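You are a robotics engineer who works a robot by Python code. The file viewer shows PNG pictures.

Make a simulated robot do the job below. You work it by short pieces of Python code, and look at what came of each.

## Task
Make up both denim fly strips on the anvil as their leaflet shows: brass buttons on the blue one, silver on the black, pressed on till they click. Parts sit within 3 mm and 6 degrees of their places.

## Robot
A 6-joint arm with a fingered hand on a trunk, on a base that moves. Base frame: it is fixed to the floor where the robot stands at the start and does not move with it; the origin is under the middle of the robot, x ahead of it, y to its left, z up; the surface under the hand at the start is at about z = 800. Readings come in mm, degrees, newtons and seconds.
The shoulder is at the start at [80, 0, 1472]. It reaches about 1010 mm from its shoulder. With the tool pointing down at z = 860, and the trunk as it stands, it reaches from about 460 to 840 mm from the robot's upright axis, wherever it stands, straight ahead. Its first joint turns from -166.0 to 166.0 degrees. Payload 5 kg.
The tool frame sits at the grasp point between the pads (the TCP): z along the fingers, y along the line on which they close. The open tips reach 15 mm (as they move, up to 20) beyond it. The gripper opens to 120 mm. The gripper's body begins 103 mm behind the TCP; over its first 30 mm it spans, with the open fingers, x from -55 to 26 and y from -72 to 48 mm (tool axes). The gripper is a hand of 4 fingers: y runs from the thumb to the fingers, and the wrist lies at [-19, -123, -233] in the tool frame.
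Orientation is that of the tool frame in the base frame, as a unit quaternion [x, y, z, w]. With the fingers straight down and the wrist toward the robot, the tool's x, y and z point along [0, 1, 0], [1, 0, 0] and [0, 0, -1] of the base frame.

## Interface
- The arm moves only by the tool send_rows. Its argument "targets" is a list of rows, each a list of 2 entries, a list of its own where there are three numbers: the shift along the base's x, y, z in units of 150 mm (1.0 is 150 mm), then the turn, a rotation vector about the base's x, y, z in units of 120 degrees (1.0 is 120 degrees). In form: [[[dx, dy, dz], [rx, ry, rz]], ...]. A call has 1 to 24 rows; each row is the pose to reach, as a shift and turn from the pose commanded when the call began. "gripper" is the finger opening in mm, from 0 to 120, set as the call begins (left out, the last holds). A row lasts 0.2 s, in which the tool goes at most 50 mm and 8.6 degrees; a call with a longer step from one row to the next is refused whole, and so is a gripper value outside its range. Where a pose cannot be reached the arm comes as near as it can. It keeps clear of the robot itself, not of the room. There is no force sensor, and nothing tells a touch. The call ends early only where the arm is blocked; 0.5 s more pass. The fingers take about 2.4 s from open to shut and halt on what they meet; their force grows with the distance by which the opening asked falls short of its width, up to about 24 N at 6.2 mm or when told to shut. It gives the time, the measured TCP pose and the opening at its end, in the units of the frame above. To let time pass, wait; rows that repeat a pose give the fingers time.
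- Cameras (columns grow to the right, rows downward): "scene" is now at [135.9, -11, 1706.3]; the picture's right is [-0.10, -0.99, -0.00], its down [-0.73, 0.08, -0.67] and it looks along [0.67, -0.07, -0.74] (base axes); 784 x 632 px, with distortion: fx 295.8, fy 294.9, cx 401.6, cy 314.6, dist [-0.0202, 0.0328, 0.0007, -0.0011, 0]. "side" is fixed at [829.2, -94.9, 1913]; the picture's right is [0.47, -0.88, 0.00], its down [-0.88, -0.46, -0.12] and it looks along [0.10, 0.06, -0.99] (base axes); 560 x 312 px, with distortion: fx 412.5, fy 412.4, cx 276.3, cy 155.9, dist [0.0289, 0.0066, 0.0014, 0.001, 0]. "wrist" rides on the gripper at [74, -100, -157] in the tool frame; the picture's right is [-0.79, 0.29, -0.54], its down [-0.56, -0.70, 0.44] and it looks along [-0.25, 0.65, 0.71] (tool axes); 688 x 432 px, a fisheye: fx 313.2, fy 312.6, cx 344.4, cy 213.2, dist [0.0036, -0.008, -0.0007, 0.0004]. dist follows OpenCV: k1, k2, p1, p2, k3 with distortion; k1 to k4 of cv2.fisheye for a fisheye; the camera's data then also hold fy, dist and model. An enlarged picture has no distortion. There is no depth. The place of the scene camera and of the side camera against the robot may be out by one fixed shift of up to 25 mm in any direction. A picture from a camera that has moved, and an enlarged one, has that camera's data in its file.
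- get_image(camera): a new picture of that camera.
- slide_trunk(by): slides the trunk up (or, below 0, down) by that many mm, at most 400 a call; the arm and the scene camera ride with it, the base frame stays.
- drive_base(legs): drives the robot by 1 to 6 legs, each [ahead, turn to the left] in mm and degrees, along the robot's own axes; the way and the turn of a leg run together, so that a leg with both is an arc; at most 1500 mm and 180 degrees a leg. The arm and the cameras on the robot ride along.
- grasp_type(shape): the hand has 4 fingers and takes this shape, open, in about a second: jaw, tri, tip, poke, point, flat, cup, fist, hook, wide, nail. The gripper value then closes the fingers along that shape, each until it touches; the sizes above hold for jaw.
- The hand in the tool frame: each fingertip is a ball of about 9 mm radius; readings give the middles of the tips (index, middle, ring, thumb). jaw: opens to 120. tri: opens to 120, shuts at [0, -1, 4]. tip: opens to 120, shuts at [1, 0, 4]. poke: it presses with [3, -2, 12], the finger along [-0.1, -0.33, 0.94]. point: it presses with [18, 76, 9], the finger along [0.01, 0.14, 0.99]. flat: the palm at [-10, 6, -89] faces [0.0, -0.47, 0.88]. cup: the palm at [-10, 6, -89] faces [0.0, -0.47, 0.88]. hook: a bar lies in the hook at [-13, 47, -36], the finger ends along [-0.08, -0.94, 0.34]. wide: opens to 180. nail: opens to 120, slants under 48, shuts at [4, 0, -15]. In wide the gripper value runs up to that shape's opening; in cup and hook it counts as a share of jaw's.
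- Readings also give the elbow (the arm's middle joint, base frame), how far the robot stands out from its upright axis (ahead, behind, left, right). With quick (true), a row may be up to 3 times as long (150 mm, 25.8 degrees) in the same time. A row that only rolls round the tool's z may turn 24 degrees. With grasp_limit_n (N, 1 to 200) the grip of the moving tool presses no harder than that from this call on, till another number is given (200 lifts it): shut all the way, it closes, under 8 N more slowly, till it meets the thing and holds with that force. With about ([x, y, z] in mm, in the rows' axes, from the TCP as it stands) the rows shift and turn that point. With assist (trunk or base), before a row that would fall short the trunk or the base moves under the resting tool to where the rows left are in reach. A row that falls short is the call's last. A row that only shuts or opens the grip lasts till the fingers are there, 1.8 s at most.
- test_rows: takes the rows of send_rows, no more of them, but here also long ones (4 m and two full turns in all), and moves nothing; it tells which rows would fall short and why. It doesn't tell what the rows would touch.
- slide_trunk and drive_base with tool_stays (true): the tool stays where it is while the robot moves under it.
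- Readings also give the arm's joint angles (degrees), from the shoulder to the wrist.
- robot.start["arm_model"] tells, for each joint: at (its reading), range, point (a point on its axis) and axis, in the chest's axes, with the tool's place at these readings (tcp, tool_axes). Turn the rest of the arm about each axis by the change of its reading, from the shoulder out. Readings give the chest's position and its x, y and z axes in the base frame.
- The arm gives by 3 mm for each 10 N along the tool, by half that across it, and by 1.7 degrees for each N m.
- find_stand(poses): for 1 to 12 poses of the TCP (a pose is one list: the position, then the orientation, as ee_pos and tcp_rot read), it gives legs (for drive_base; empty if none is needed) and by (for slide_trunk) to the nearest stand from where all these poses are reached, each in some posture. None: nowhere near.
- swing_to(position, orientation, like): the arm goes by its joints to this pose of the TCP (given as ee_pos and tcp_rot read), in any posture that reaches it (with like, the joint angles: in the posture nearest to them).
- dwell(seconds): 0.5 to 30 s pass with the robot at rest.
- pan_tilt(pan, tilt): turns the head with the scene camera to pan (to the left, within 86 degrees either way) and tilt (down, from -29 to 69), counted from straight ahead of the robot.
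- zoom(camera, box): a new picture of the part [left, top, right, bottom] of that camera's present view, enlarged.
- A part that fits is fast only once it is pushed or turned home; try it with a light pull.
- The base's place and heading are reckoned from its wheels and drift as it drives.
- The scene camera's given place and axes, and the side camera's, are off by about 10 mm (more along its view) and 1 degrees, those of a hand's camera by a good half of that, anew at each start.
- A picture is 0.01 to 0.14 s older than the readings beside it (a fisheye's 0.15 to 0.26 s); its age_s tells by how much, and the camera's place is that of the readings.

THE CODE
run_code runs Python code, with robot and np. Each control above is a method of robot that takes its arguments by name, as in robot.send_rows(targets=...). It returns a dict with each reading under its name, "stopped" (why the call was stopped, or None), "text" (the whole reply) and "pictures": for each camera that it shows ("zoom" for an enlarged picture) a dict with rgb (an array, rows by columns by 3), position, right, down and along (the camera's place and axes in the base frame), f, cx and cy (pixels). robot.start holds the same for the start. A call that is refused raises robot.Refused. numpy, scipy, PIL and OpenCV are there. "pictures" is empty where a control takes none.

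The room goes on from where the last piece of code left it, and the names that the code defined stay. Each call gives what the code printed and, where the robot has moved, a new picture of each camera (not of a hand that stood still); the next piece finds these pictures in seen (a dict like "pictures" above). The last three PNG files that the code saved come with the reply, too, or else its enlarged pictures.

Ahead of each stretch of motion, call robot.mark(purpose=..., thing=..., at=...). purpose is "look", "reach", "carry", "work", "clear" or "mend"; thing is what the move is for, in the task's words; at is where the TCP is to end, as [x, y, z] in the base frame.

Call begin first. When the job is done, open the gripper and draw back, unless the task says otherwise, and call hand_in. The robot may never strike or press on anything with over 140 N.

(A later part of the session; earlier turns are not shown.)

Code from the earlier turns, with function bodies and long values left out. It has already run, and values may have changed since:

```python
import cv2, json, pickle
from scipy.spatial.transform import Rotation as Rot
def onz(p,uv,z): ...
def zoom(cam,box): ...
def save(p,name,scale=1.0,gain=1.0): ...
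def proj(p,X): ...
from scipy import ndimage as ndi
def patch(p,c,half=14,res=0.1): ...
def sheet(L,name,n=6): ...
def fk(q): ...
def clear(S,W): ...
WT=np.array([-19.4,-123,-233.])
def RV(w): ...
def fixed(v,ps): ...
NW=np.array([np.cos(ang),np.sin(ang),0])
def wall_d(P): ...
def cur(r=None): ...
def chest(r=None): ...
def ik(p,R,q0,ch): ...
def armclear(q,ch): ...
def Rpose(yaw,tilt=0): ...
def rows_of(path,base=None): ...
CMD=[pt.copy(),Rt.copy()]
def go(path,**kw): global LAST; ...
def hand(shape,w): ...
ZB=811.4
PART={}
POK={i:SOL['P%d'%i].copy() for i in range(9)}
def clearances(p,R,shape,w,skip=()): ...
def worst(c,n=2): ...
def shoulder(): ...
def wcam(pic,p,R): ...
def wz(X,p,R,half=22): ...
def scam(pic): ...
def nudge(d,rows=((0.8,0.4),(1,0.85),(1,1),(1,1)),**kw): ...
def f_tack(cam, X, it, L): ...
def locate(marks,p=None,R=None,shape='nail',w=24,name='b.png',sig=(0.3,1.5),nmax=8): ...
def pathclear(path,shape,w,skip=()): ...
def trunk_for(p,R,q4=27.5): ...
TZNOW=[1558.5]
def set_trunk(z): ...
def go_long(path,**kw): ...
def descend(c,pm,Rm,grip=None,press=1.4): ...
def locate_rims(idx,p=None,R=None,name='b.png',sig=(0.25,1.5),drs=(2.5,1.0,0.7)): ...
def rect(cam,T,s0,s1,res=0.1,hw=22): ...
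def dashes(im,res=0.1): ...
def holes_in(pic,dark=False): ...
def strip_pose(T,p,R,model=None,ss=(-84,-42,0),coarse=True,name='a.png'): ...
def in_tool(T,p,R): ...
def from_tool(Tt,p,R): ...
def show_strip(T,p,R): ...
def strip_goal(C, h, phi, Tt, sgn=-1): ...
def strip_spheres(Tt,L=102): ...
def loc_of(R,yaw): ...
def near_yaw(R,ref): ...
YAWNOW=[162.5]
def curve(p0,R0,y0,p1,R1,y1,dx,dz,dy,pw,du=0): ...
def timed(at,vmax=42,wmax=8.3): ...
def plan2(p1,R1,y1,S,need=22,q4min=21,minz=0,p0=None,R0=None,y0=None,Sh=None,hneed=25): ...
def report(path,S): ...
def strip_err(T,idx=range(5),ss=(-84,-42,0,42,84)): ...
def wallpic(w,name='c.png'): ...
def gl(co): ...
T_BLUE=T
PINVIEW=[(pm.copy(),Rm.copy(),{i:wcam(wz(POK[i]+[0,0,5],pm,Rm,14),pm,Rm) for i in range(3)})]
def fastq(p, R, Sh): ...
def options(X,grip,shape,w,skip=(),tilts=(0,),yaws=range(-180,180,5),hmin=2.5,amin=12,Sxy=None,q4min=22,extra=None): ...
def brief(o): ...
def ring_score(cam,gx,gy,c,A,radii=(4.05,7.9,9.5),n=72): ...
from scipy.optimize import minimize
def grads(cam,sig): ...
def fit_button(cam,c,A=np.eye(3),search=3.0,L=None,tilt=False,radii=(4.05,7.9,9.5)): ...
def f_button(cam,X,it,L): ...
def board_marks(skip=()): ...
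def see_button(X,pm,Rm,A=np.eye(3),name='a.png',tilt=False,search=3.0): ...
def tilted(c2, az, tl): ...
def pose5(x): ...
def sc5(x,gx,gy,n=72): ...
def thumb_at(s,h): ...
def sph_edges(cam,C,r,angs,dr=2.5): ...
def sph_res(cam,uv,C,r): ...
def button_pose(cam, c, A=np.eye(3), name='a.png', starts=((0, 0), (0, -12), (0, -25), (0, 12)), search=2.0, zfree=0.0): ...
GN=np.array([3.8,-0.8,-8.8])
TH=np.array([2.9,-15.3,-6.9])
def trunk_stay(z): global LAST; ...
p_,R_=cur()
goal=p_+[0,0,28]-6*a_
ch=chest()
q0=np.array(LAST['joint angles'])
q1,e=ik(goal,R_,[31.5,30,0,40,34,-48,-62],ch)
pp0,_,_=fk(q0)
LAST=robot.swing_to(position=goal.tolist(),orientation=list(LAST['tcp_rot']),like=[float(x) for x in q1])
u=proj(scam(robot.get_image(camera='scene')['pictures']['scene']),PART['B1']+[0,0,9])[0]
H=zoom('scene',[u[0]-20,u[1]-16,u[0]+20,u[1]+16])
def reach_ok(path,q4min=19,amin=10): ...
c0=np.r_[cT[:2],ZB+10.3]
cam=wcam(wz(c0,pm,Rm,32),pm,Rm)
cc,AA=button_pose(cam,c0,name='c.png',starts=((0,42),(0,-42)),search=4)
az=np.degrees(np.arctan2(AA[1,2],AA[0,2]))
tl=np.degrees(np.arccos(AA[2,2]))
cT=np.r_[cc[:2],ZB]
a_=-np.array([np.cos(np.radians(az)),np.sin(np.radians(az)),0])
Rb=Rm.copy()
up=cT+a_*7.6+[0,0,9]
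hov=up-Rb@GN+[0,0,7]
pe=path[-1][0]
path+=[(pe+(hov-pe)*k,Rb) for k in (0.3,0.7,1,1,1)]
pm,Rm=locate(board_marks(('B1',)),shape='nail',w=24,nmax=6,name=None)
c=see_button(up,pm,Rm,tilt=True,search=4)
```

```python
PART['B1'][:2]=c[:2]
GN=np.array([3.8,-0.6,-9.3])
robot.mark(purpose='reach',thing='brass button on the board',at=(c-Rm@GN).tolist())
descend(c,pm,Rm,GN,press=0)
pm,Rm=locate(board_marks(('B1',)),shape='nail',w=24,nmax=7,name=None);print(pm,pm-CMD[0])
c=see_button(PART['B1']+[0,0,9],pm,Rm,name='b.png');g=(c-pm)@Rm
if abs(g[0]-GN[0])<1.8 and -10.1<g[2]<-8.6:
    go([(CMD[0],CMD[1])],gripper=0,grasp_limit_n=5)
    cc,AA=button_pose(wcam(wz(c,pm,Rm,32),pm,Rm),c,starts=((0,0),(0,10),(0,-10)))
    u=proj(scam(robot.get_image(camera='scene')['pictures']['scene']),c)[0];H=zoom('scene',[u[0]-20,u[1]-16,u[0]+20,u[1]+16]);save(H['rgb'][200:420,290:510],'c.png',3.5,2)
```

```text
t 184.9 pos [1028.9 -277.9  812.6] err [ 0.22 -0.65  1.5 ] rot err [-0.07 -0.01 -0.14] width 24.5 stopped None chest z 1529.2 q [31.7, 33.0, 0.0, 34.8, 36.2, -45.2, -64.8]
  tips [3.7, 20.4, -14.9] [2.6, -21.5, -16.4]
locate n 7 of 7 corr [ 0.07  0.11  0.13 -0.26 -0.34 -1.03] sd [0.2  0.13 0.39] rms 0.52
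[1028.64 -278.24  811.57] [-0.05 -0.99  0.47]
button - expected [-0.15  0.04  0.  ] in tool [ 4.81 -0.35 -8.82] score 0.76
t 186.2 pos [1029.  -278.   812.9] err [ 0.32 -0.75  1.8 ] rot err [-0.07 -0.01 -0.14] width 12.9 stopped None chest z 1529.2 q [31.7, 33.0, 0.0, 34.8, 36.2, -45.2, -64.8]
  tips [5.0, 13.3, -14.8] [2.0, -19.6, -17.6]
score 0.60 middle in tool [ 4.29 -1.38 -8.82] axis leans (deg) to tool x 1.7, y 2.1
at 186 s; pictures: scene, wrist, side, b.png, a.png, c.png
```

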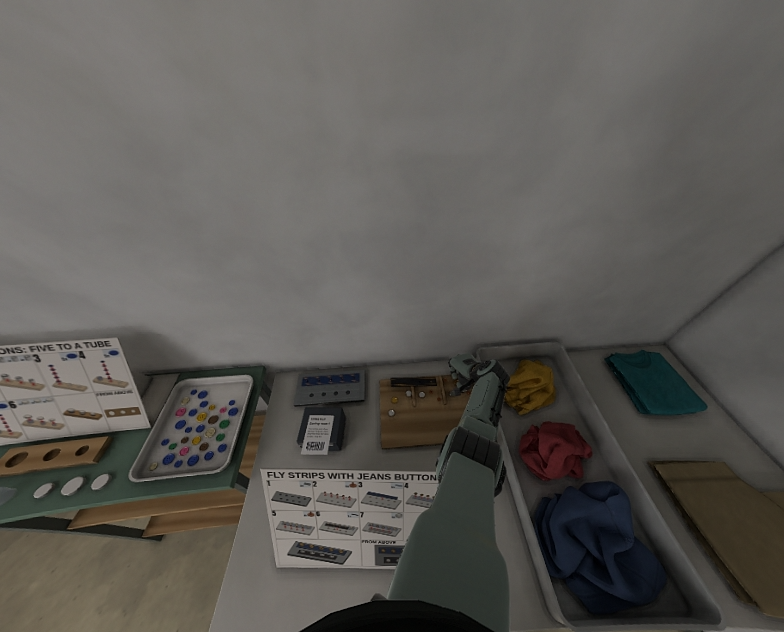

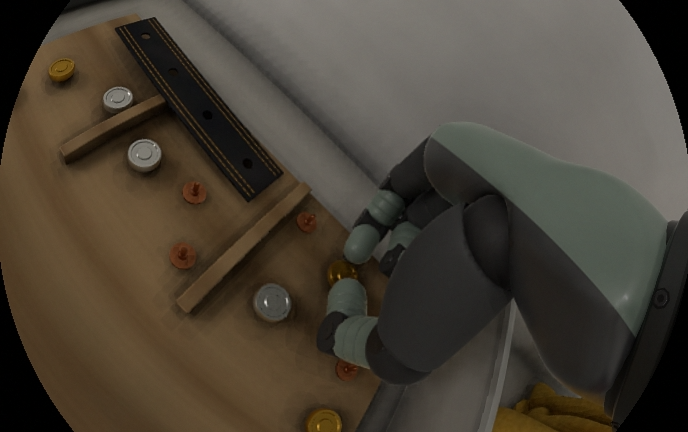

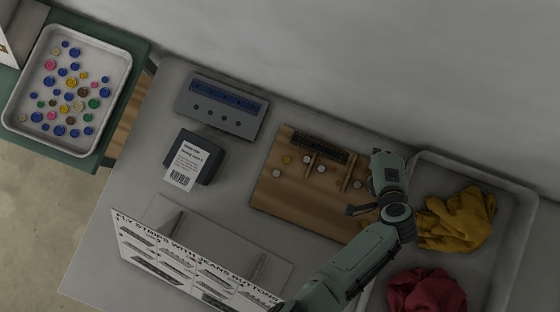

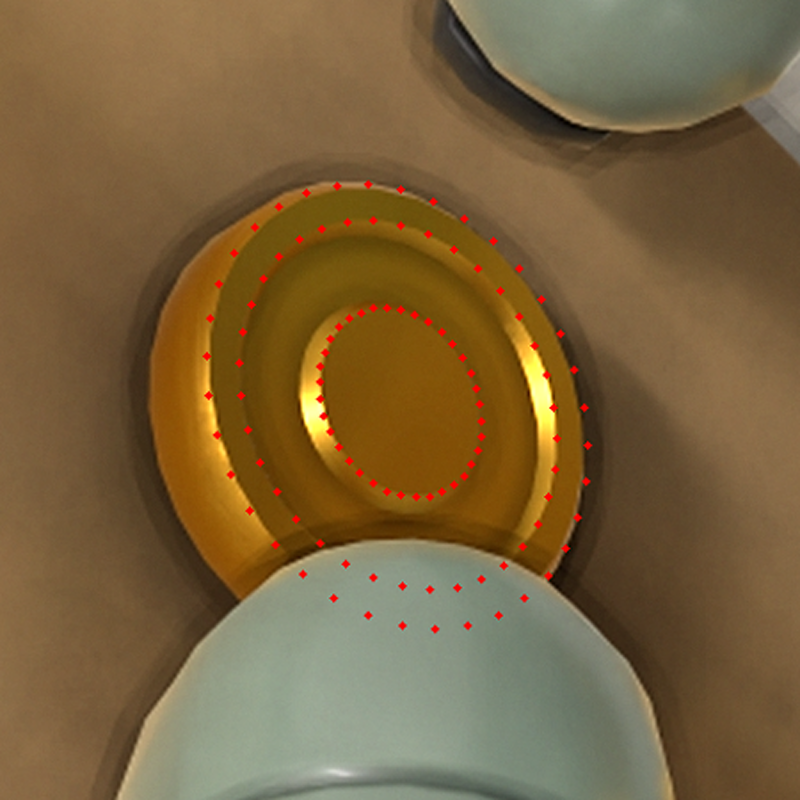

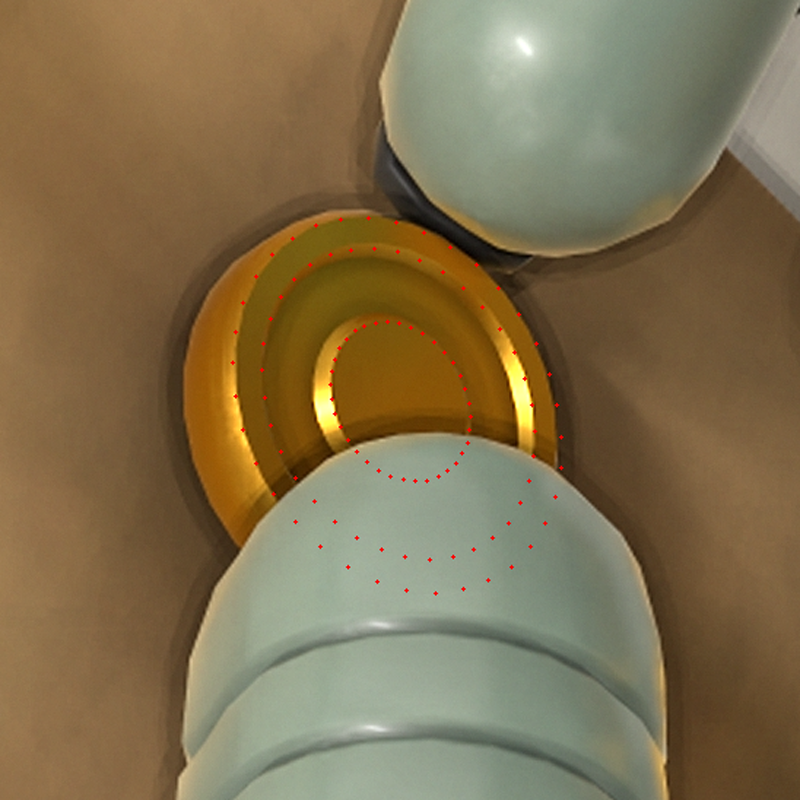

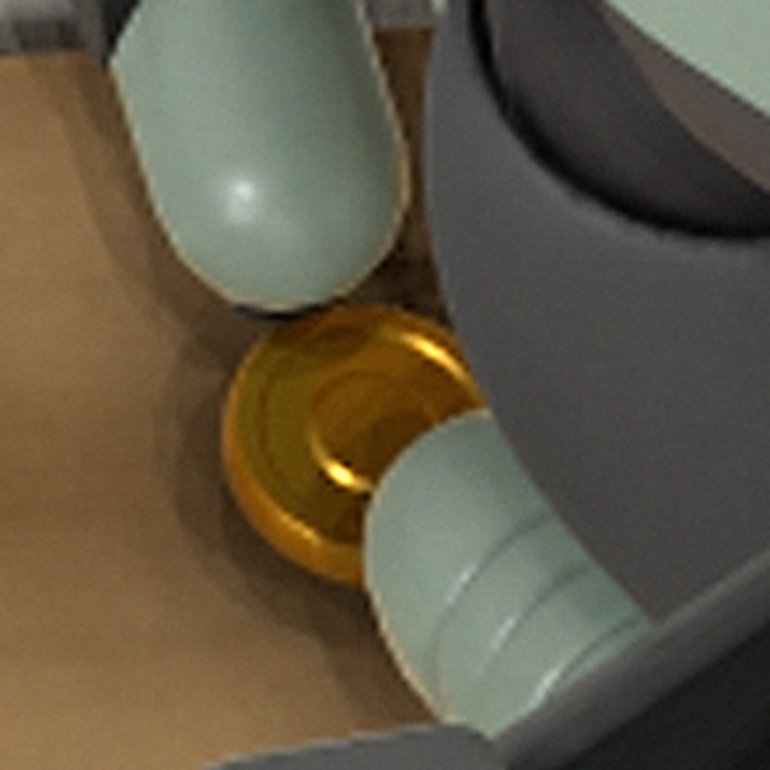

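```python
g=(cc-pm)@Rm
robot.mark(purpose='carry',thing='brass button onto its tack',at=(POK[1]+[0,0,5]).tolist())
nudge([0,0,4],rows=((0.5,0.5),(1,1),(1,1),(1,1)))
pm,Rm=locate(board_marks(('B1',)),shape='nail',w=13,nmax=7,name=None);print(pm,pm-CMD[0])
c=pm+Rm@g
cc,AA=button_pose(wcam(wz(c,pm,Rm,32),pm,Rm),c,starts=((0,0),(0,10),(0,-10)),search=3)
u=proj(scam(robot.get_image(camera='scene')['pictures']['scene']),c)[0];H=zoom('scene',[u[0]-20,u[1]-16,u[0]+20,u[1]+16]);save(H['rgb'][200:420,290:510],'c.png',3.5,2)
```

```text
t 187.2 pos [1029.5 -278.4  816.4] err [ 0.82 -1.15  1.3 ] rot err [-0.07 -0.01 -0.14] width 10.9 stopped None chest z 1529.2 q [31.7, 32.5, 0.0, 36.5, 35.6, -46.1, -63.9]
  tips [5.3, 13.8, -14.6] [3.2, -18.5, -15.4]
locate n 7 of 7 corr [-0.1   0.09  0.06 -1.15 -0.31 -1.28] sd [0.12 0.08 0.24] rms 0.7
[1028.35 -278.71  815.12] [-0.34 -1.46  0.02]
score 0.52 middle in tool [ 6.58 -1.5  -8.83] axis leans (deg) to tool x 2.2, y -8.0
at 187 s; pictures: scene, wrist, side, a.png, c.png
```

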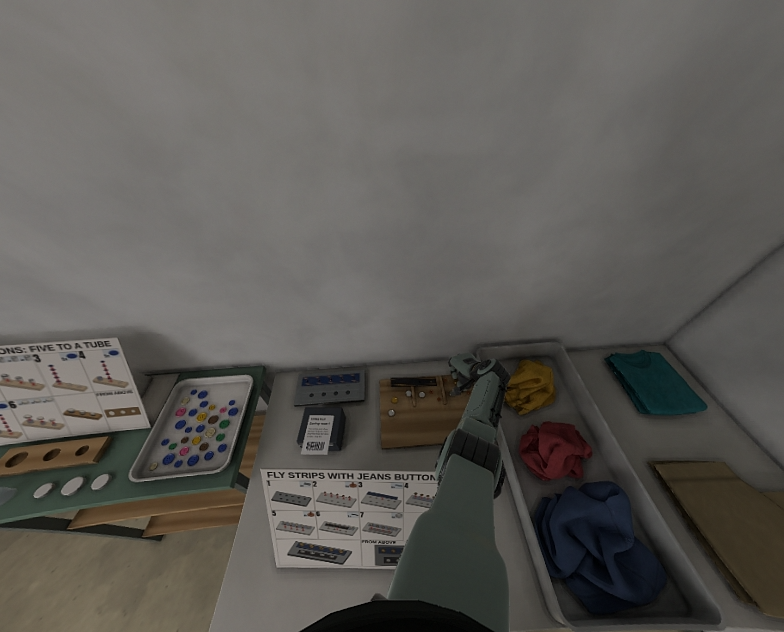

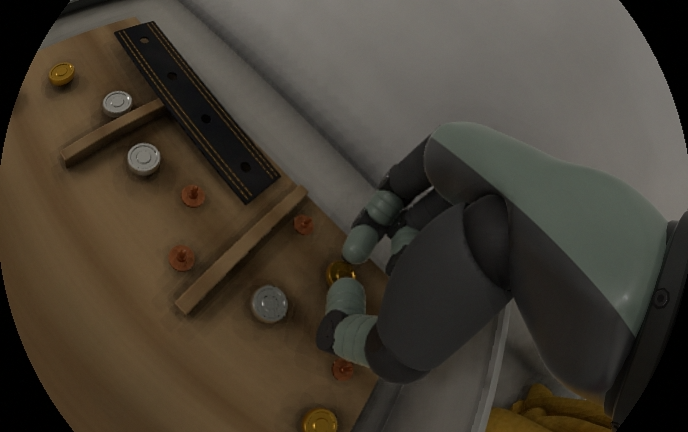

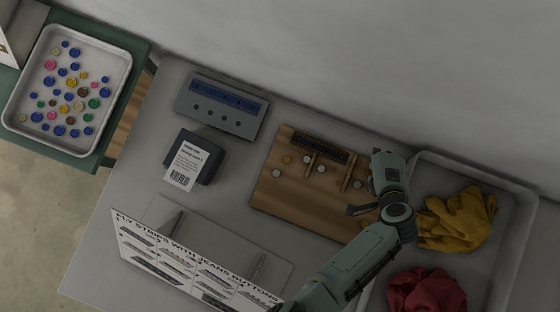

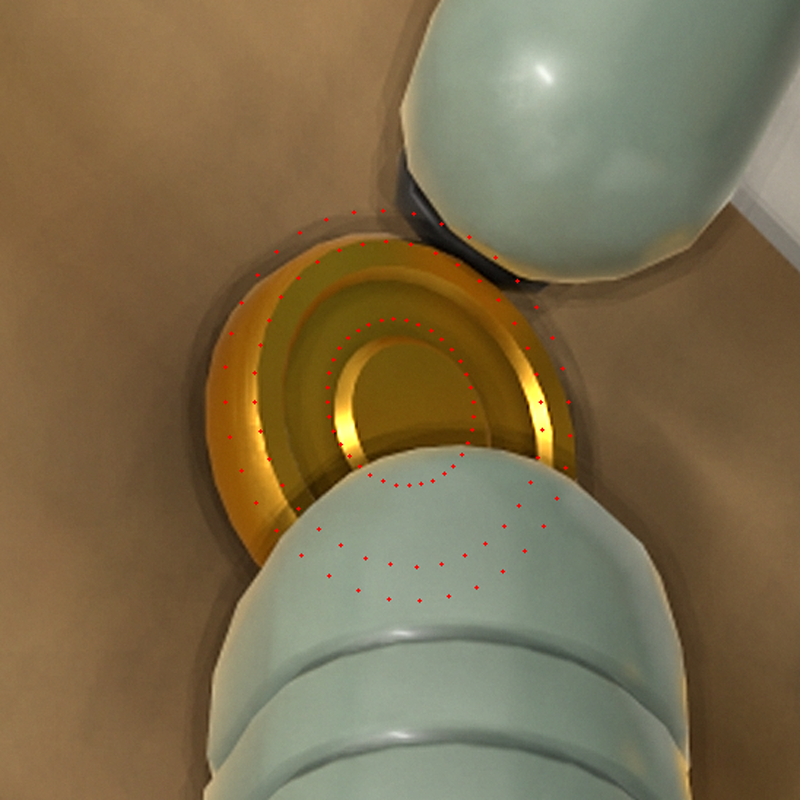

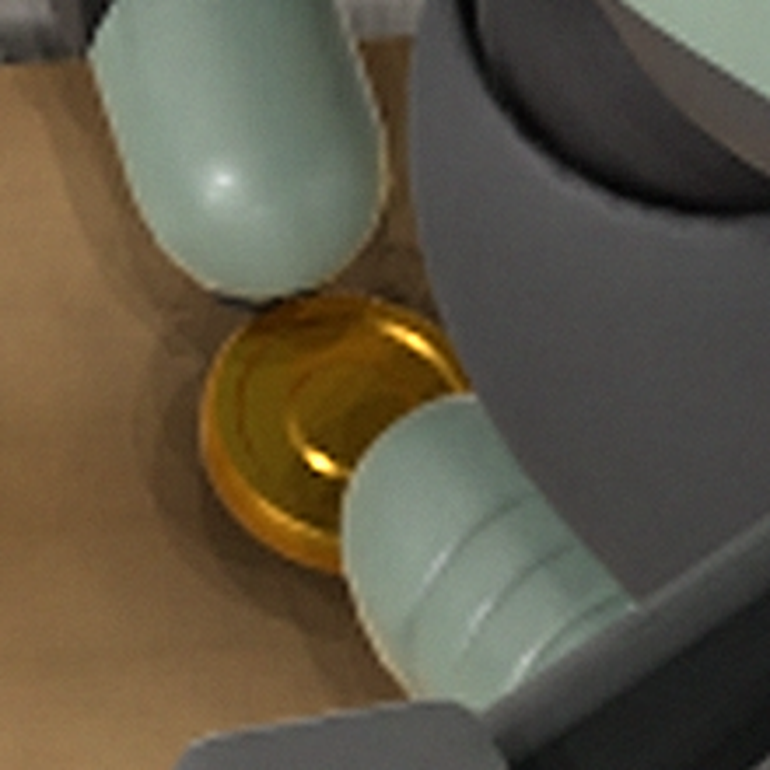

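```python
RAD=np.array([4.05,7.9,9.5])
def score_many(cam,g,C,A,n=60,mask=None):
    th=np.linspace(0,2*np.pi,n,endpoint=False);D=np.c_[np.cos(th),np.sin(th),0*th]@A.T
    P=C[:,None,None,:]+RAD[None,:,None,None]*D[None,None];uv=proj(cam,P.reshape(-1,3)).reshape(len(C),3,n,2)
    tv=np.roll(uv,-1,2)-np.roll(uv,1,2);nv=np.stack([tv[...,1],-tv[...,0]],-1);nv/=np.linalg.norm(nv,axis=-1,keepdims=True)
    a=ndi.map_coordinates(g[0],[uv[...,1],uv[...,0]],order=1);b=ndi.map_coordinates(g[1],[uv[...,1],uv[...,0]],order=1)
    s=np.tanh(np.maximum(np.abs(a*nv[...,0]+b*nv[...,1])-3.0*np.abs(a*nv[...,1]-b*nv[...,0]),0)/0.01)
    if mask is not None: s=s*ndi.map_coordinates(mask,[uv[...,1],uv[...,0]],order=0)
    m=s.mean(2);return m.mean(1)*0.5+0.5*np.prod(m+0.02,1)**(1/3)
def finger_mask(cam):
    f=ndi.gaussian_filter(cam['rgb'].astype(float),(1.5,1.5,0));fing=(f[...,1]>f[...,0]*1.05)&(f[...,1]>f[...,2]*1.02)&(f[...,2]>0.6*f[...,1])
    ppm=cam['f']/220 if cam['f']>1500 and np.linalg.norm(cam['position']-CMD[0])<400 else 3
    return (~ndi.binary_dilation(ndi.binary_opening(fing,iterations=2),iterations=max(int(0.35*ppm),2))).astype(float)
def draw_button(cam,cc,AA,size=800):
    ppm=cam['f']/np.linalg.norm(cc-cam['position']);u=proj(cam,cc)[0].astype(int);h=int(20*ppm);k=size/(2*h)
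    im=np.pad(np.clip(cam['rgb']*1.7,0,255).astype(np.uint8),((h,h),(h,h),(0,0)))[u[1]:u[1]+2*h,u[0]:u[0]+2*h];im=cv2.resize(im,(size,size),interpolation=cv2.INTER_CUBIC)
    th=np.radians(np.arange(0,360,10));D=np.c_[np.cos(th),np.sin(th),0*th]@AA.T
    for r in RAD:
        for q in (proj(cam,cc+r*D)-u+h+0.5)*k: cv2.circle(im,(int(q[0]),int(q[1])),1 if size<500 else 2,(255,0,0),-1)
    return im
def fit_button(cam,c,A=np.eye(3),search=3.0,L=None,tilt=False):
    c=np.array(c,float);ppm=cam['f']/np.linalg.norm(c-cam['position']);mask=finger_mask(cam);g1=grads(cam,max(0.16*ppm,1.0));g2=grads(cam,max(0.11*ppm,0.9))
    v=np.arange(-search,search+.01,0.2);O=np.array([(a,b,0) for a in v for b in v]);s=score_many(cam,g1,c+O,A,40,mask);cand=[]
    for j in np.argsort(-s)[:60]:
        if all(np.linalg.norm(O[j]-o)>0.55 for o in cand): cand.append(O[j])
        if len(cand)==3: break
    best=None
    for o in cand:
        f=minimize(lambda x:-score_many(cam,g2,(c+[*x,0])[None],A,90,mask)[0],o[:2],method='Nelder-Mead',options=dict(initial_simplex=o[:2]+np.array([[0,0],[.12,0],[0,.12]]),xatol=0.005,fatol=1e-4))
        if best is None or f.fun<best.fun: best=f
    c=c+[*best.x,0];sc=-best.fun;AA=A
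    if tilt:
        x0=np.zeros(4)
        for g in (g1,g2): f=minimize(lambda x:-score_many(cam,g,(c+[*x[:2],0])[None],RV([x[2],x[3],0])@A,120,mask)[0]+1e-4*(x[2]**2+x[3]**2),x0,method='Nelder-Mead',options=dict(initial_simplex=np.vstack([x0,x0+np.diag([.1,.1,2.5,2.5])]),xatol=0.01,fatol=1e-5));x0=f.x
        AA=RV([*f.x[2:],0])@A;n=AA[:,2];print('  free lean: shift',f.x[:2],'axis leans to x %.1f y %.1f deg'%tuple(np.degrees(n[:2])),'score %.2f -> %.2f'%(sc,-f.fun))
    if L is not None: L.append(draw_button(cam,c,A,700))
    return c,sc
def f_button(cam,X,it,L):
    c,s=fit_button(cam,X,search=2.8 if it==0 else 0.4);return c,s>0.45
def scene_cam_at(X,refs=()):
    u=proj(scam(robot.get_image(camera='scene')['pictures']['scene']),X)[0];s=scam(zoom('scene',[u[0]-24,u[1]-19,u[0]+24,u[1]+19]));off=[]
    for Y,fn in refs:
        c,ok=fn(s,Y,0,None)
        if ok: off.append(c-Y)
    if off: print('scene offset',np.array(off).round(2).tolist());s['position']=s['position']-np.median(off,0)
    return s
def tri2(c1,X1,c2,X2):
    A_=[];b_=[]
    for cam,X in((c1,X1),(c2,X2)):
        d=X-cam['position'];d/=np.linalg.norm(d);M=np.eye(3)-np.outer(d,d);A_.append(M);b_.append(M@X)
    X=np.linalg.lstsq(np.vstack(A_),np.concatenate(b_),rcond=None)[0];return X,np.linalg.norm(np.vstack(A_)@X-np.concatenate(b_))
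w_=wcam(wz(c,pm,Rm,32),pm,Rm);L=[];cw,s1=fit_button(w_,c,L=L,tilt=True)
s_=scene_cam_at(c,[(PART['S3']+[0,0,9],f_button),(PART['T5'],f_tack),(PART['T6'],f_tack)]);cs,s2=fit_button(s_,c,L=L)
X,e=tri2(w_,cw,s_,cs);print(s1,s2,'wrist only',(cw-pm)@Rm,'two views',(X-pm)@Rm,e,'height over board',X[2]-ZB);save(np.hstack(L),'a.png',1)
```

```text
free lean: shift [-0.02  0.04] axis leans to x 0.5 y -1.9 deg score 0.49 -> 0.52
scene offset [[0.6, -0.6, 0.0], [0.23, -0.27, 0.0], [0.27, -0.56, 0.0]]
0.48536643992530004 0.3815735007859543 wrist only [ 5.19 -1.76 -8.82] two views [ 3.82  0.56 -5.4 ] 0.36955470913957683 height over board 9.110214081625259
at 187 s; pictures: a.png
```

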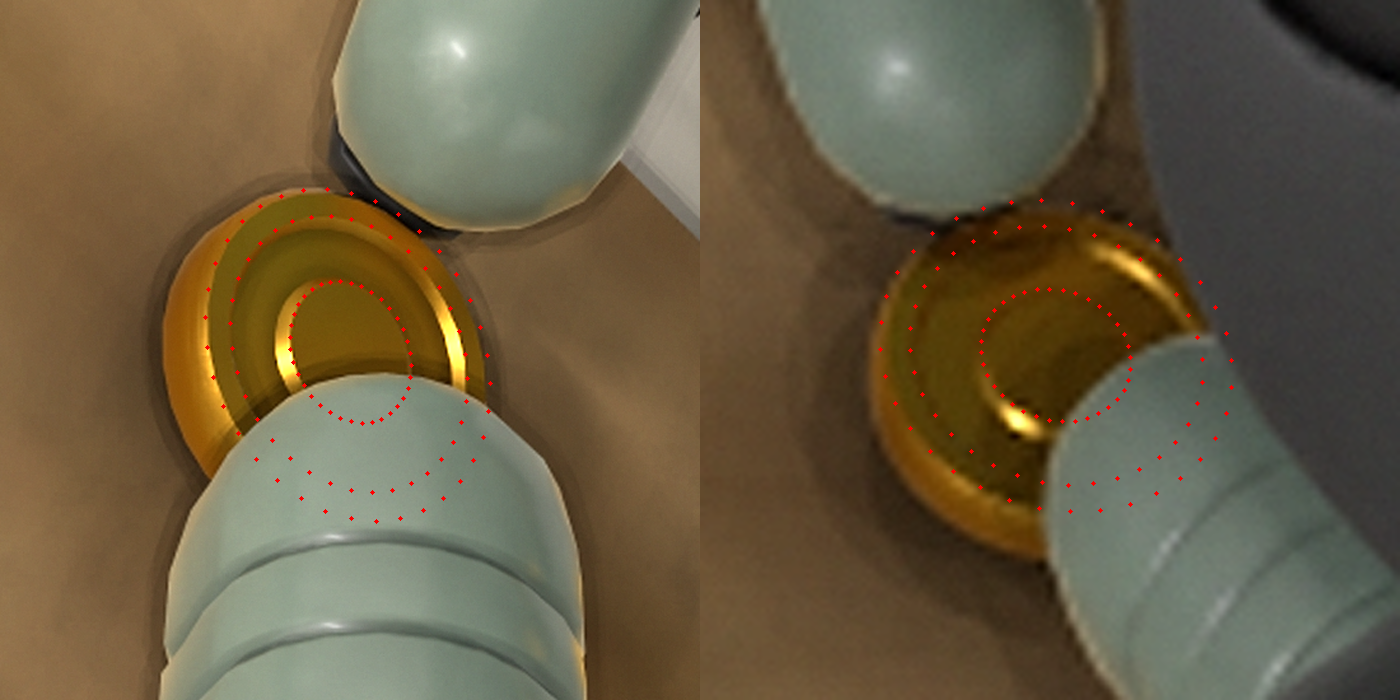

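```python
g=(cw-pm)@Rm
nudge([0,0,4],rows=((0.5,0.5),(1,1),(1,1),(1,1)))
p_,R_=cur();c=p_+R_@g
w_=wcam(wz(c,p_,R_,32),p_,R_);L=[];cw,s1=fit_button(w_,c,L=L,tilt=True);print((cw-p_)@R_,'before',g,s1);save(L[0],'a.png',1)
```

```text
t 188.3 pos [1029.9 -277.3  820.7] err [ 1.22 -0.05  1.6 ] rot err [-0.07 -0.01 -0.14] width 10.9 stopped None chest z 1529.2 q [31.7, 31.9, 0.0, 38.4, 34.9, -47.2, -62.8]
  tips [5.3, 13.8, -14.6] [3.2, -18.5, -15.4]
  free lean: shift [-0.02 -0.  ] axis leans to x 1.2 y -1.7 deg score 0.50 -> 0.51
[ 5.18 -1.84 -8.82] before [ 5.19 -1.76 -8.82] 0.49986747457496405
at 188 s; pictures: scene, wrist, side, a.png
```

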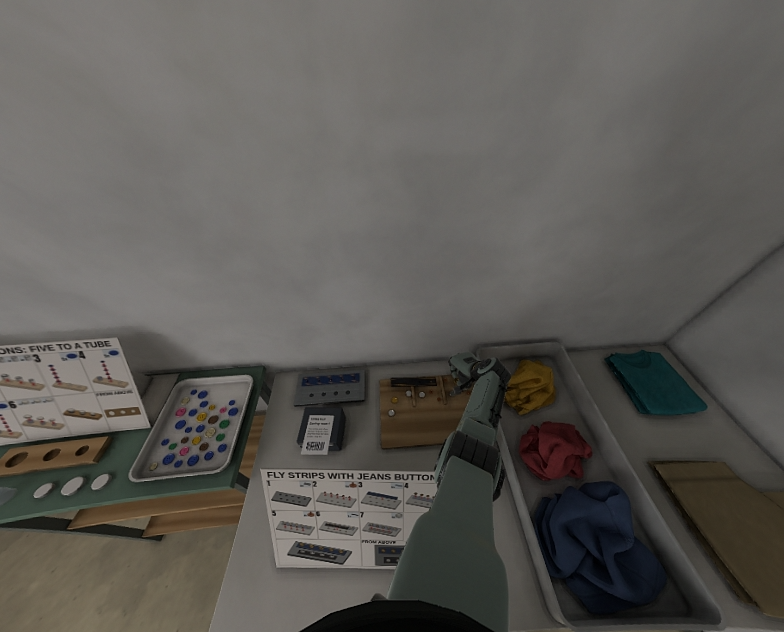

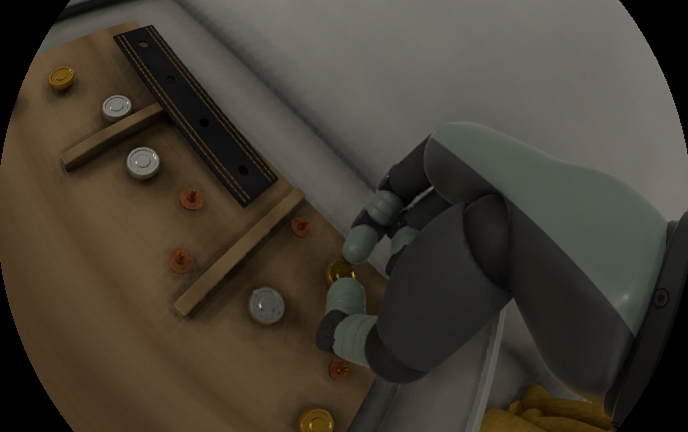

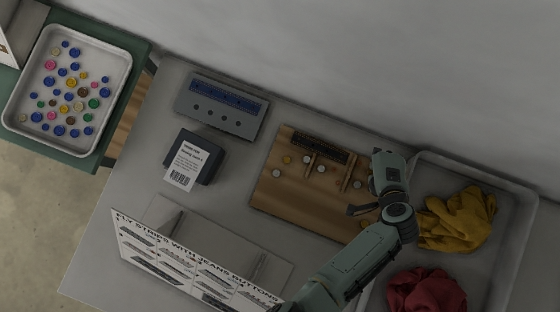

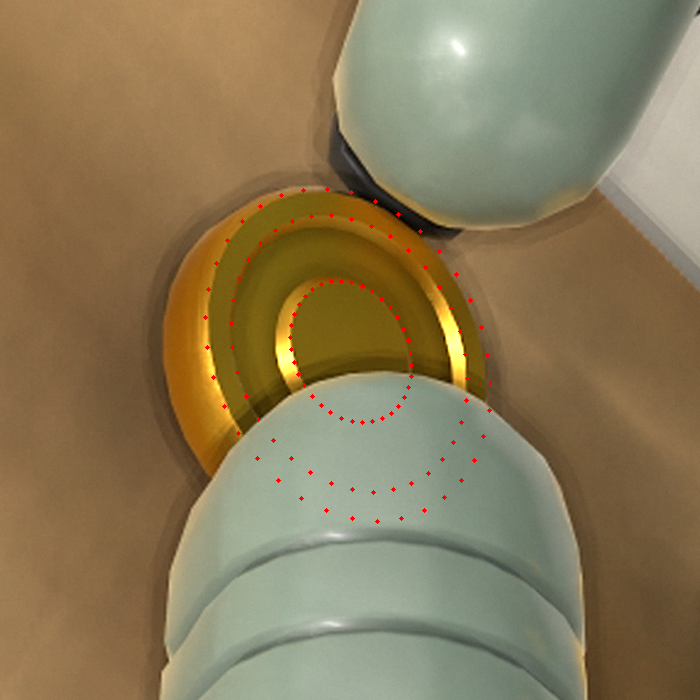

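```python
HOLD=np.array([5.0,-1.55,-8.4]);B1_OLD=PART.pop('B1')
for k in ['B0','B2','B3','B4']:
    print(k,brief(options(PART[k]+[0,0,9],GN,'nail',21,skip=(k,)+(('B4',) if k=='B3' else ()),yaws=range(-180,180,10),tilts=(0,) if k=='B0' else (-25,-15,-8,0,10),hmin=2.5,amin=14)))
for i in range(5):
    print('P',i,brief(options(POK[i]+[0,0,10.8],HOLD,'nail',18,yaws=range(-50,100,10),hmin=4.5,amin=10,tilts=(-25,-15,0))))
```

```text
B0 
   tilt 0: -140(blac9 a52 z1436) -130(blac17 a53 z1460) -120(rib122 a54 z1484) -110(rib119 a56 z1508) -100(S116 a59 z1532) -90(S111 a67 z1558) -80(S16 a28 z1558) 70(rib114 a31 z1558) 80(rib112 a69 z1558) 90(S18 a60 z1532) 100(S16 a57 z1508) 110(S15 a56 z1484) 120(S15 a57 z1460) 130(S16 a71 z1444) 140(blac3 a65 z1420)
B2 
   tilt -25: 10(tub3 a44 z1558) 20(tub6 a44 z1558) 30(tub3 a37 z1548)
B3 
   tilt -8: 30(tub3 a25 z1558) 
   tilt 0: -150(T55 a64 z1420) 
   tilt 10: -150(T56 a59 z1452) -140(tub4 a60 z1484)
B4 
   tilt -25: 50(tub5 a19 z1558) 
   tilt -15: 40(tub8 a19 z1558) 
   tilt -8: -180(B35 a60 z1428) -170(B36 a52 z1436) -160(B38 a53 z1452) -150(tub9 a49 z1468) 30(tub9 a20 z1558) 40(tub4 a29 z1558) 170(B36 a59 z1420) 
   tilt 0: -180(B35 a46 z1436) -170(B36 a61 z1460) -160(B39 a53 z1476) -150(tub13 a61 z1500) -140(tub5 a68 z1524) 
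   tilt 10: -170(B36 a43 z1468) -160(B310 a62 z1500) -150(B316 a61 z1524) -140(tub10 a61 z1548)
P 0 
   tilt -25: 30(wall5 a24 z1492) 40(wall12 a26 z1508) 50(wall14 a40 z1524) 60(wall16 a34 z1524) 70(wall19 a40 z1524) 80(wall22 a42 z1516) 90(wall27 a57 z1508) 
   tilt -15: 40(wall8 a44 z1516) 50(wall8 a44 z1516) 60(wall8 a56 z1516) 70(wall10 a62 z1508) 80(wall13 a61 z1492) 90(wall18 a52 z1468) 
   tilt 0: -40(wall13 a20 z1412) -30(wall6 a27 z1444)
P 1 
   tilt -25: 30(wall5 a27 z1516) 40(wall12 a34 z1532) 50(wall14 a36 z1540) 60(wall16 a50 z1548) 70(wall19 a43 z1540) 80(wall22 a48 z1532) 90(wall27 a46 z1516) 
   tilt -15: 40(wall8 a57 z1540) 50(wall8 a61 z1540) 60(wall8 a58 z1532) 70(wall10 a66 z1524) 80(wall13 a67 z1508) 90(wall18 a59 z1484) 
   tilt 0: -50(wall20 a16 z1412) -40(wall13 a20 z1444) -30(wall6 a35 z1476)
P 2 
   tilt -25: 30(wall5 a38 z1540) 40(wall12 a34 z1548) 50(wall14 a44 z1558) 60(wall16 a46 z1558) 70(wall19 a59 z1558) 80(wall22 a61 z1548) 90(wall27 a62 z1532) 
   tilt -15: -40(wall6 a16 z1380) 40(wall8 a46 z1548) 50(wall8 a51 z1548) 60(wall8 a68 z1548) 70(wall10 a60 z1532) 80(wall14 a61 z1516) 90(wall18 a55 z1492) 
   tilt 0: -50(wall20 a39 z1452) -40(wall13 a33 z1476) -30(wall6 a37 z1500)
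P 3 
   tilt -25: 30(wall5 a45 z1558) 40(wall12 a32 z1558) 50(wall14 a28 z1558) 60(wall16 a32 z1558) 70(wall19 a44 z1558) 80(wall22 a47 z1548) 90(wall27 a68 z1540) 
   tilt -15: -50(wall7 a33 z1380) -40(wall6 a32 z1420) 40(wall8 a46 z1558) 50(wall8 a54 z1558) 60(wall8 a74 z1558) 70(wall10 a62 z1540) 80(wall14 a65 z1524) 90(wall18 a60 z1500) 
   tilt 0: -50(wall20 a39 z1476) -40(wall13 a58 z1508) -30(wall6 a48 z1524)
P 4 
   tilt -25: 30(wall5 a28 z1558) 40(wall12 a20 z1558) 50(wall14 a19 z1558) 60(wall16 a24 z1558) 70(wall19 a36 z1558) 80(wall22 a62 z1558) 90(wall27 a61 z1540) 
   tilt -15: -50(wall7 a39 z1412) -40(wall6 a32 z1444) 40(wall8 a36 z1558) 50(wall8 a44 z1558) 60(wall8 a62 z1558) 70(wall10 a71 z1548) 80(wall13 a78 z1532) 90(wall18 a74 z1508) 
   tilt 0: -50(wall20 a50 z1500) -40(wall13 a54 z1524) -30(wall6 a50 z1540)
at 188 s; pictures: none, as the robot has not moved
```

```python
SIDEF=robot.get_image(camera='side')['pictures']['side']
def side_at(X,hw=20):
    u=proj(fixed('side',[SIDEF])[0],X)[0];return fixed('side',[zoom('side',[u[0]-hw,u[1]-hw*.56,u[0]+hw,u[1]+hw*.56])])[0]
def pin_tip(cam,X,L=None,z=9.3):
    # the pin's flat top is a small evenly lit disc
    im=patch([cam],X+[0,0,z],3,0.04).astype(float);g=ndi.gaussian_filter(np.log(im[...,0]+10),1.5);gy_,gx_=np.gradient(g);best=None
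    th=np.linspace(0,2*np.pi,36,endpoint=False)
    for r in (0.6,0.7,0.8):
        for a in range(45,106):
            B=np.arange(45,106)[:,None];Y=a+np.cos(th)*r/0.04+0*B;X_=B+np.sin(th)*r/0.04
            s=np.tanh(np.abs(ndi.map_coordinates(gy_,[Y,X_],order=1)*np.cos(th)+ndi.map_coordinates(gx_,[Y,X_],order=1)*np.sin(th))/0.02).mean(1)-8*np.hypot(gx_,gy_)[a,45:106]
            j=s.argmax()
            if best is None or s[j]>best[0]: best=(s[j],a,45+j,r)
    s,a,b,r=best;c=X+[3-a*0.04,3-b*0.04,0]
    if L is not None:
        v=cv2.resize(np.clip(im*1.6,0,255).astype(np.uint8),(200,200));cv2.circle(v,(int(b*4/3),int(a*4/3)),int(r/0.03),(0,255,0),1);L.append(v)
    return c,s
L=[];PIN={}
for i in range(3):
    c,s=pin_tip(PINVIEW[0][2][i],POK[i],L);print(i,'wrist tip',c-POK[i],s)
for i in range(5):
    cam=side_at(POK[i]);im=np.clip(patch([cam],POK[i]+[0,0,1.8],5,0.05)*2.6,0,255).astype(np.uint8)[:200,:200].copy();cv2.circle(im,(100,100),70,(0,255,0),1);cv2.circle(im,(100,100),50,(255,255,0),1);L.append(im)
sheet(L,'a.png',8)
```

```text
0 wrist tip [0.  0.6 0. ] 0.9807907111114632
1 wrist tip [-0.24  0.04  0.  ] 0.9782350134103157
2 wrist tip [-0.24 -0.12  0.  ] 0.8997057770744884
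at 188 s; pictures: a.png
```

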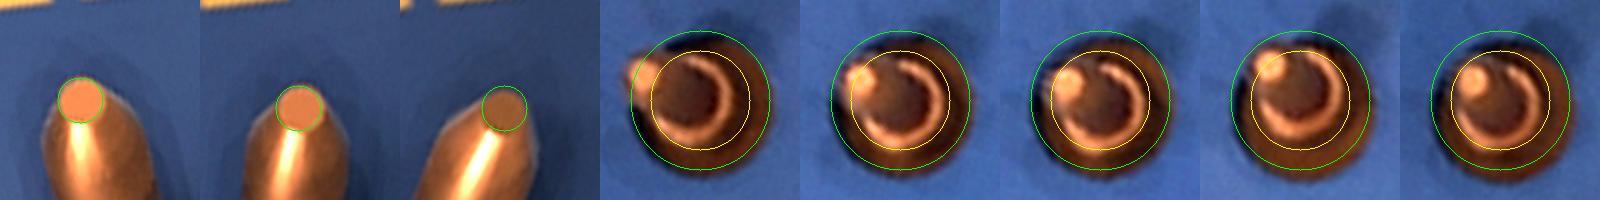

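```python
PIN={i:POK[i]+[*d,0] for i,d in enumerate([(0.03,0.57),(-0.22,0.03),(-0.28,-0.08),(0.48,0.04),(-0.4,0.23)])}
def carry_to(i,yaw,tilt,hold,what,ztop=10.8,hover=12.5,w=12,q4=25,lift=True):
    R=Rpose(yaw,tilt);final=PIN[i]+[0,0,ztop]-R@hold;zt=trunk_for(final,R,q4)
    robot.mark(purpose='carry',thing=what,at=final.tolist())
    if lift: set_trunk(1558.5)
    drop=max(TZNOW[0]-zt,0);drop=0 if drop<6 else drop
    a0=clear(np.array([*shoulder()[:2],TZNOW[0]-drop]),final+R@WT)[:2];a1_=clear(np.array([*shoulder()[:2],TZNOW[0]-drop]),final+[0,0,hover]+R@WT)[:2]
    print('final',worst(clearances(final,R,'nail',w+7)),'arm',a0,'at hover',a1_,'drop',drop)
    S=np.vstack([hand('nail',w),[[*(hold+[0,0,2]),10]]])
    path=plan2(final+[0,0,hover+drop]-1.0*NW,R,yaw,S,minz=30,need=15)
    if not drop: path.append(path[-1])
    rp=report(path,S);print(rp);assert rp[1]>11 and rp[3]>12 and min(rp[2])>2 and a1_[0]>8 and reach_ok(path)
    go_long(path);YAWNOW[0]=yaw
    if drop: set_trunk(TZNOW[0]-drop)
def locate_anvil(idx=(5,6,7,8),T0=None,strip=True,ss=(-84,-42,0,42,84),w=12,shape='nail'):
    return locate_rims(list(idx),drs=(3.2,1.2,0.7),sig=(0.3,1.8))
def see_on_pin(i,pm,Rm,hold,name='a.png',tilt=True):
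    c=pm+Rm@hold;w_=wcam(wz(c,pm,Rm,32),pm,Rm);L=[];c,s=fit_button(w_,c,L=L,tilt=tilt);save(L[0],name,1)
    print('button top - pin base',c-PIN[i],'in tool',(c-pm)@Rm,'score %.2f'%s,'| pose - cmd',pm-CMD[0]);return c
carry_to(1,-30,0,HOLD,'brass button onto its tack')
pm,Rm=locate_anvil()
T=strip_pose(T_BLUE,pm,Rm,coarse=False,ss=(-84,),name='c.png');strip_err(T)
c=see_on_pin(1,pm,Rm,HOLD)
```

```text
trunk 28.5 pos [1030.5, -277.0, 849.3] err [1.82 0.25 1.7 ] chest z 1559.1 q [31.7, 32.0, 0.0, 38.2, 35.0, -47.1, -63.0] None
final wall 6 box 66 arm (array(35.86), np.float64(25.243330253349523)) at hover (array(25.29), np.float64(32.529989907847735)) drop 81.46924912806662
plan (dx,dz,dyaw,pw) (-20, 50, 0, 1) short by 0 arm 16 hand 19 q4 33 q6 68
(15, 15.8, [49, 50, 51, 50, 49, 48, 46, 43, 39, 34, 28, 22, 16, 11, 9], 52)
reach: arm 16 q4 33..82 True
t 192.8 pos [1014.8  212.   912.2] err [ 1.38 -1.47  0.59] rot err [-0.41  0.03 -0.25] width 0.0 stopped None chest z 1558.8 q [-29.6, 41.2, 0.0, 32.6, -38.6, -64.0, 82.1]
  tips [5.5, 5.4, -15.3] [3.2, -9.7, -16.6]
trunk -81.5 pos [1014.3, 211.8, 831.1] err [ 0.88 -1.67  0.99] chest z 1476.6 q [-29.6, 40.9, 0.0, 33.3, -38.4, -64.3, 81.8] None
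rims {5: 60, 6: 42} corr [ 0.04 -0.01  0.02 -0.09 -0.88 -0.36] sd [0.09 0.28 0.57] med 0.03267935757540519
strip: n [39] med 0.004 change [ 0.1   0.15 -0.02  0.35  0.46 -0.15]
  hole 0 across -0.40 along -0.54 mid height 0.41;  hole 1 across -0.43 along -0.58 mid height 0.55;  hole 2 across -0.45 along -0.59 mid height 0.68;  hole 3 across -0.50 along -0.60 mid height 0.82;  hole 4 across -0.57 along -0.58 mid height 0.95;
  free lean: shift [0.01 0.05] axis leans to x 2.1 y 0.7 deg score 0.10 -> 0.10
button top - pin base [-2.54  0.41 23.88] in tool [ 6.45 -5.12 -8.41] score 0.10 | pose - cmd [ 0.79 -2.55  0.63]
at 194 s; pictures: scene, wrist, side, b.png, c.png, a.png
```

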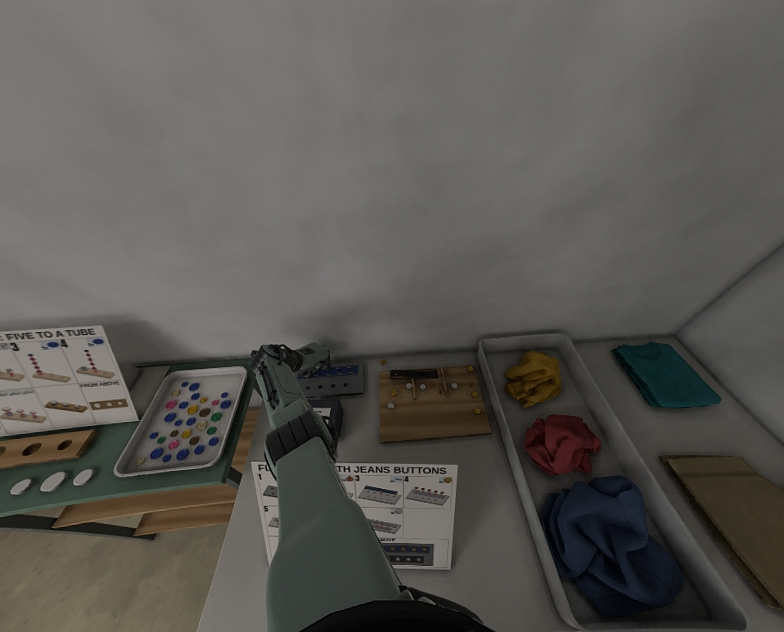

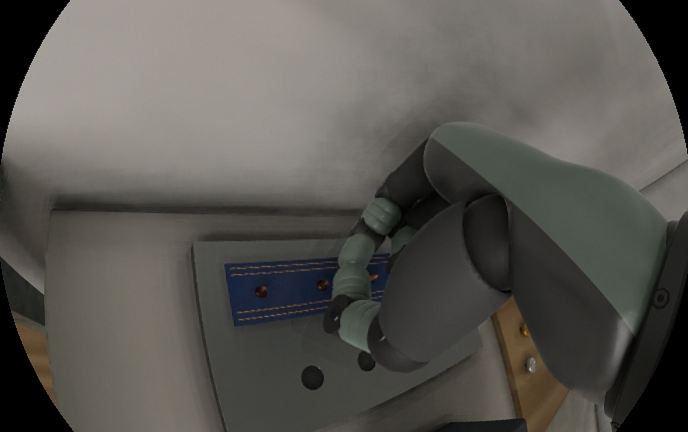

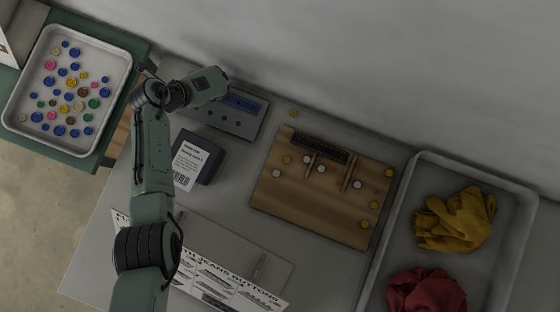

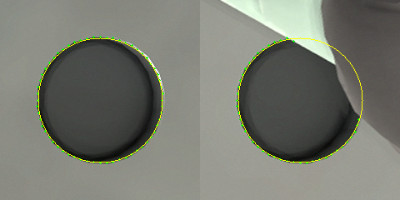

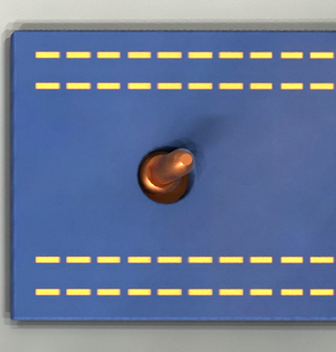

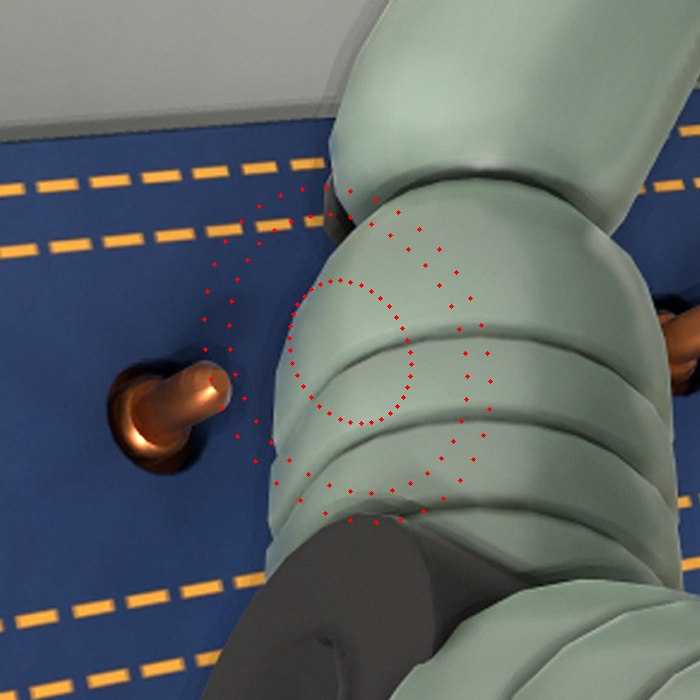

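```python
SIDEF=robot.get_image(camera='side')['pictures']['side']
X=onz(fixed('side',[SIDEF])[0],np.array([[293,113.]]),808)[0];print(X,wall_d(X))
cs=side_at(X);save(cs,'a.png',2,1.8)
s_=scene_cam_at(X);v=proj(s_,X)[0].astype(int);save(s_['rgb'][v[1]-110:v[1]+110,v[0]-110:v[0]+110],'b.png',4,2)
save(zoom('side',[245,100,400,260]),'c.png',2.0,1.5)
```

```text
[1072.74  -10.85  808.  ] 33.547542426825885
at 194 s; pictures: a.png, b.png, c.png
```

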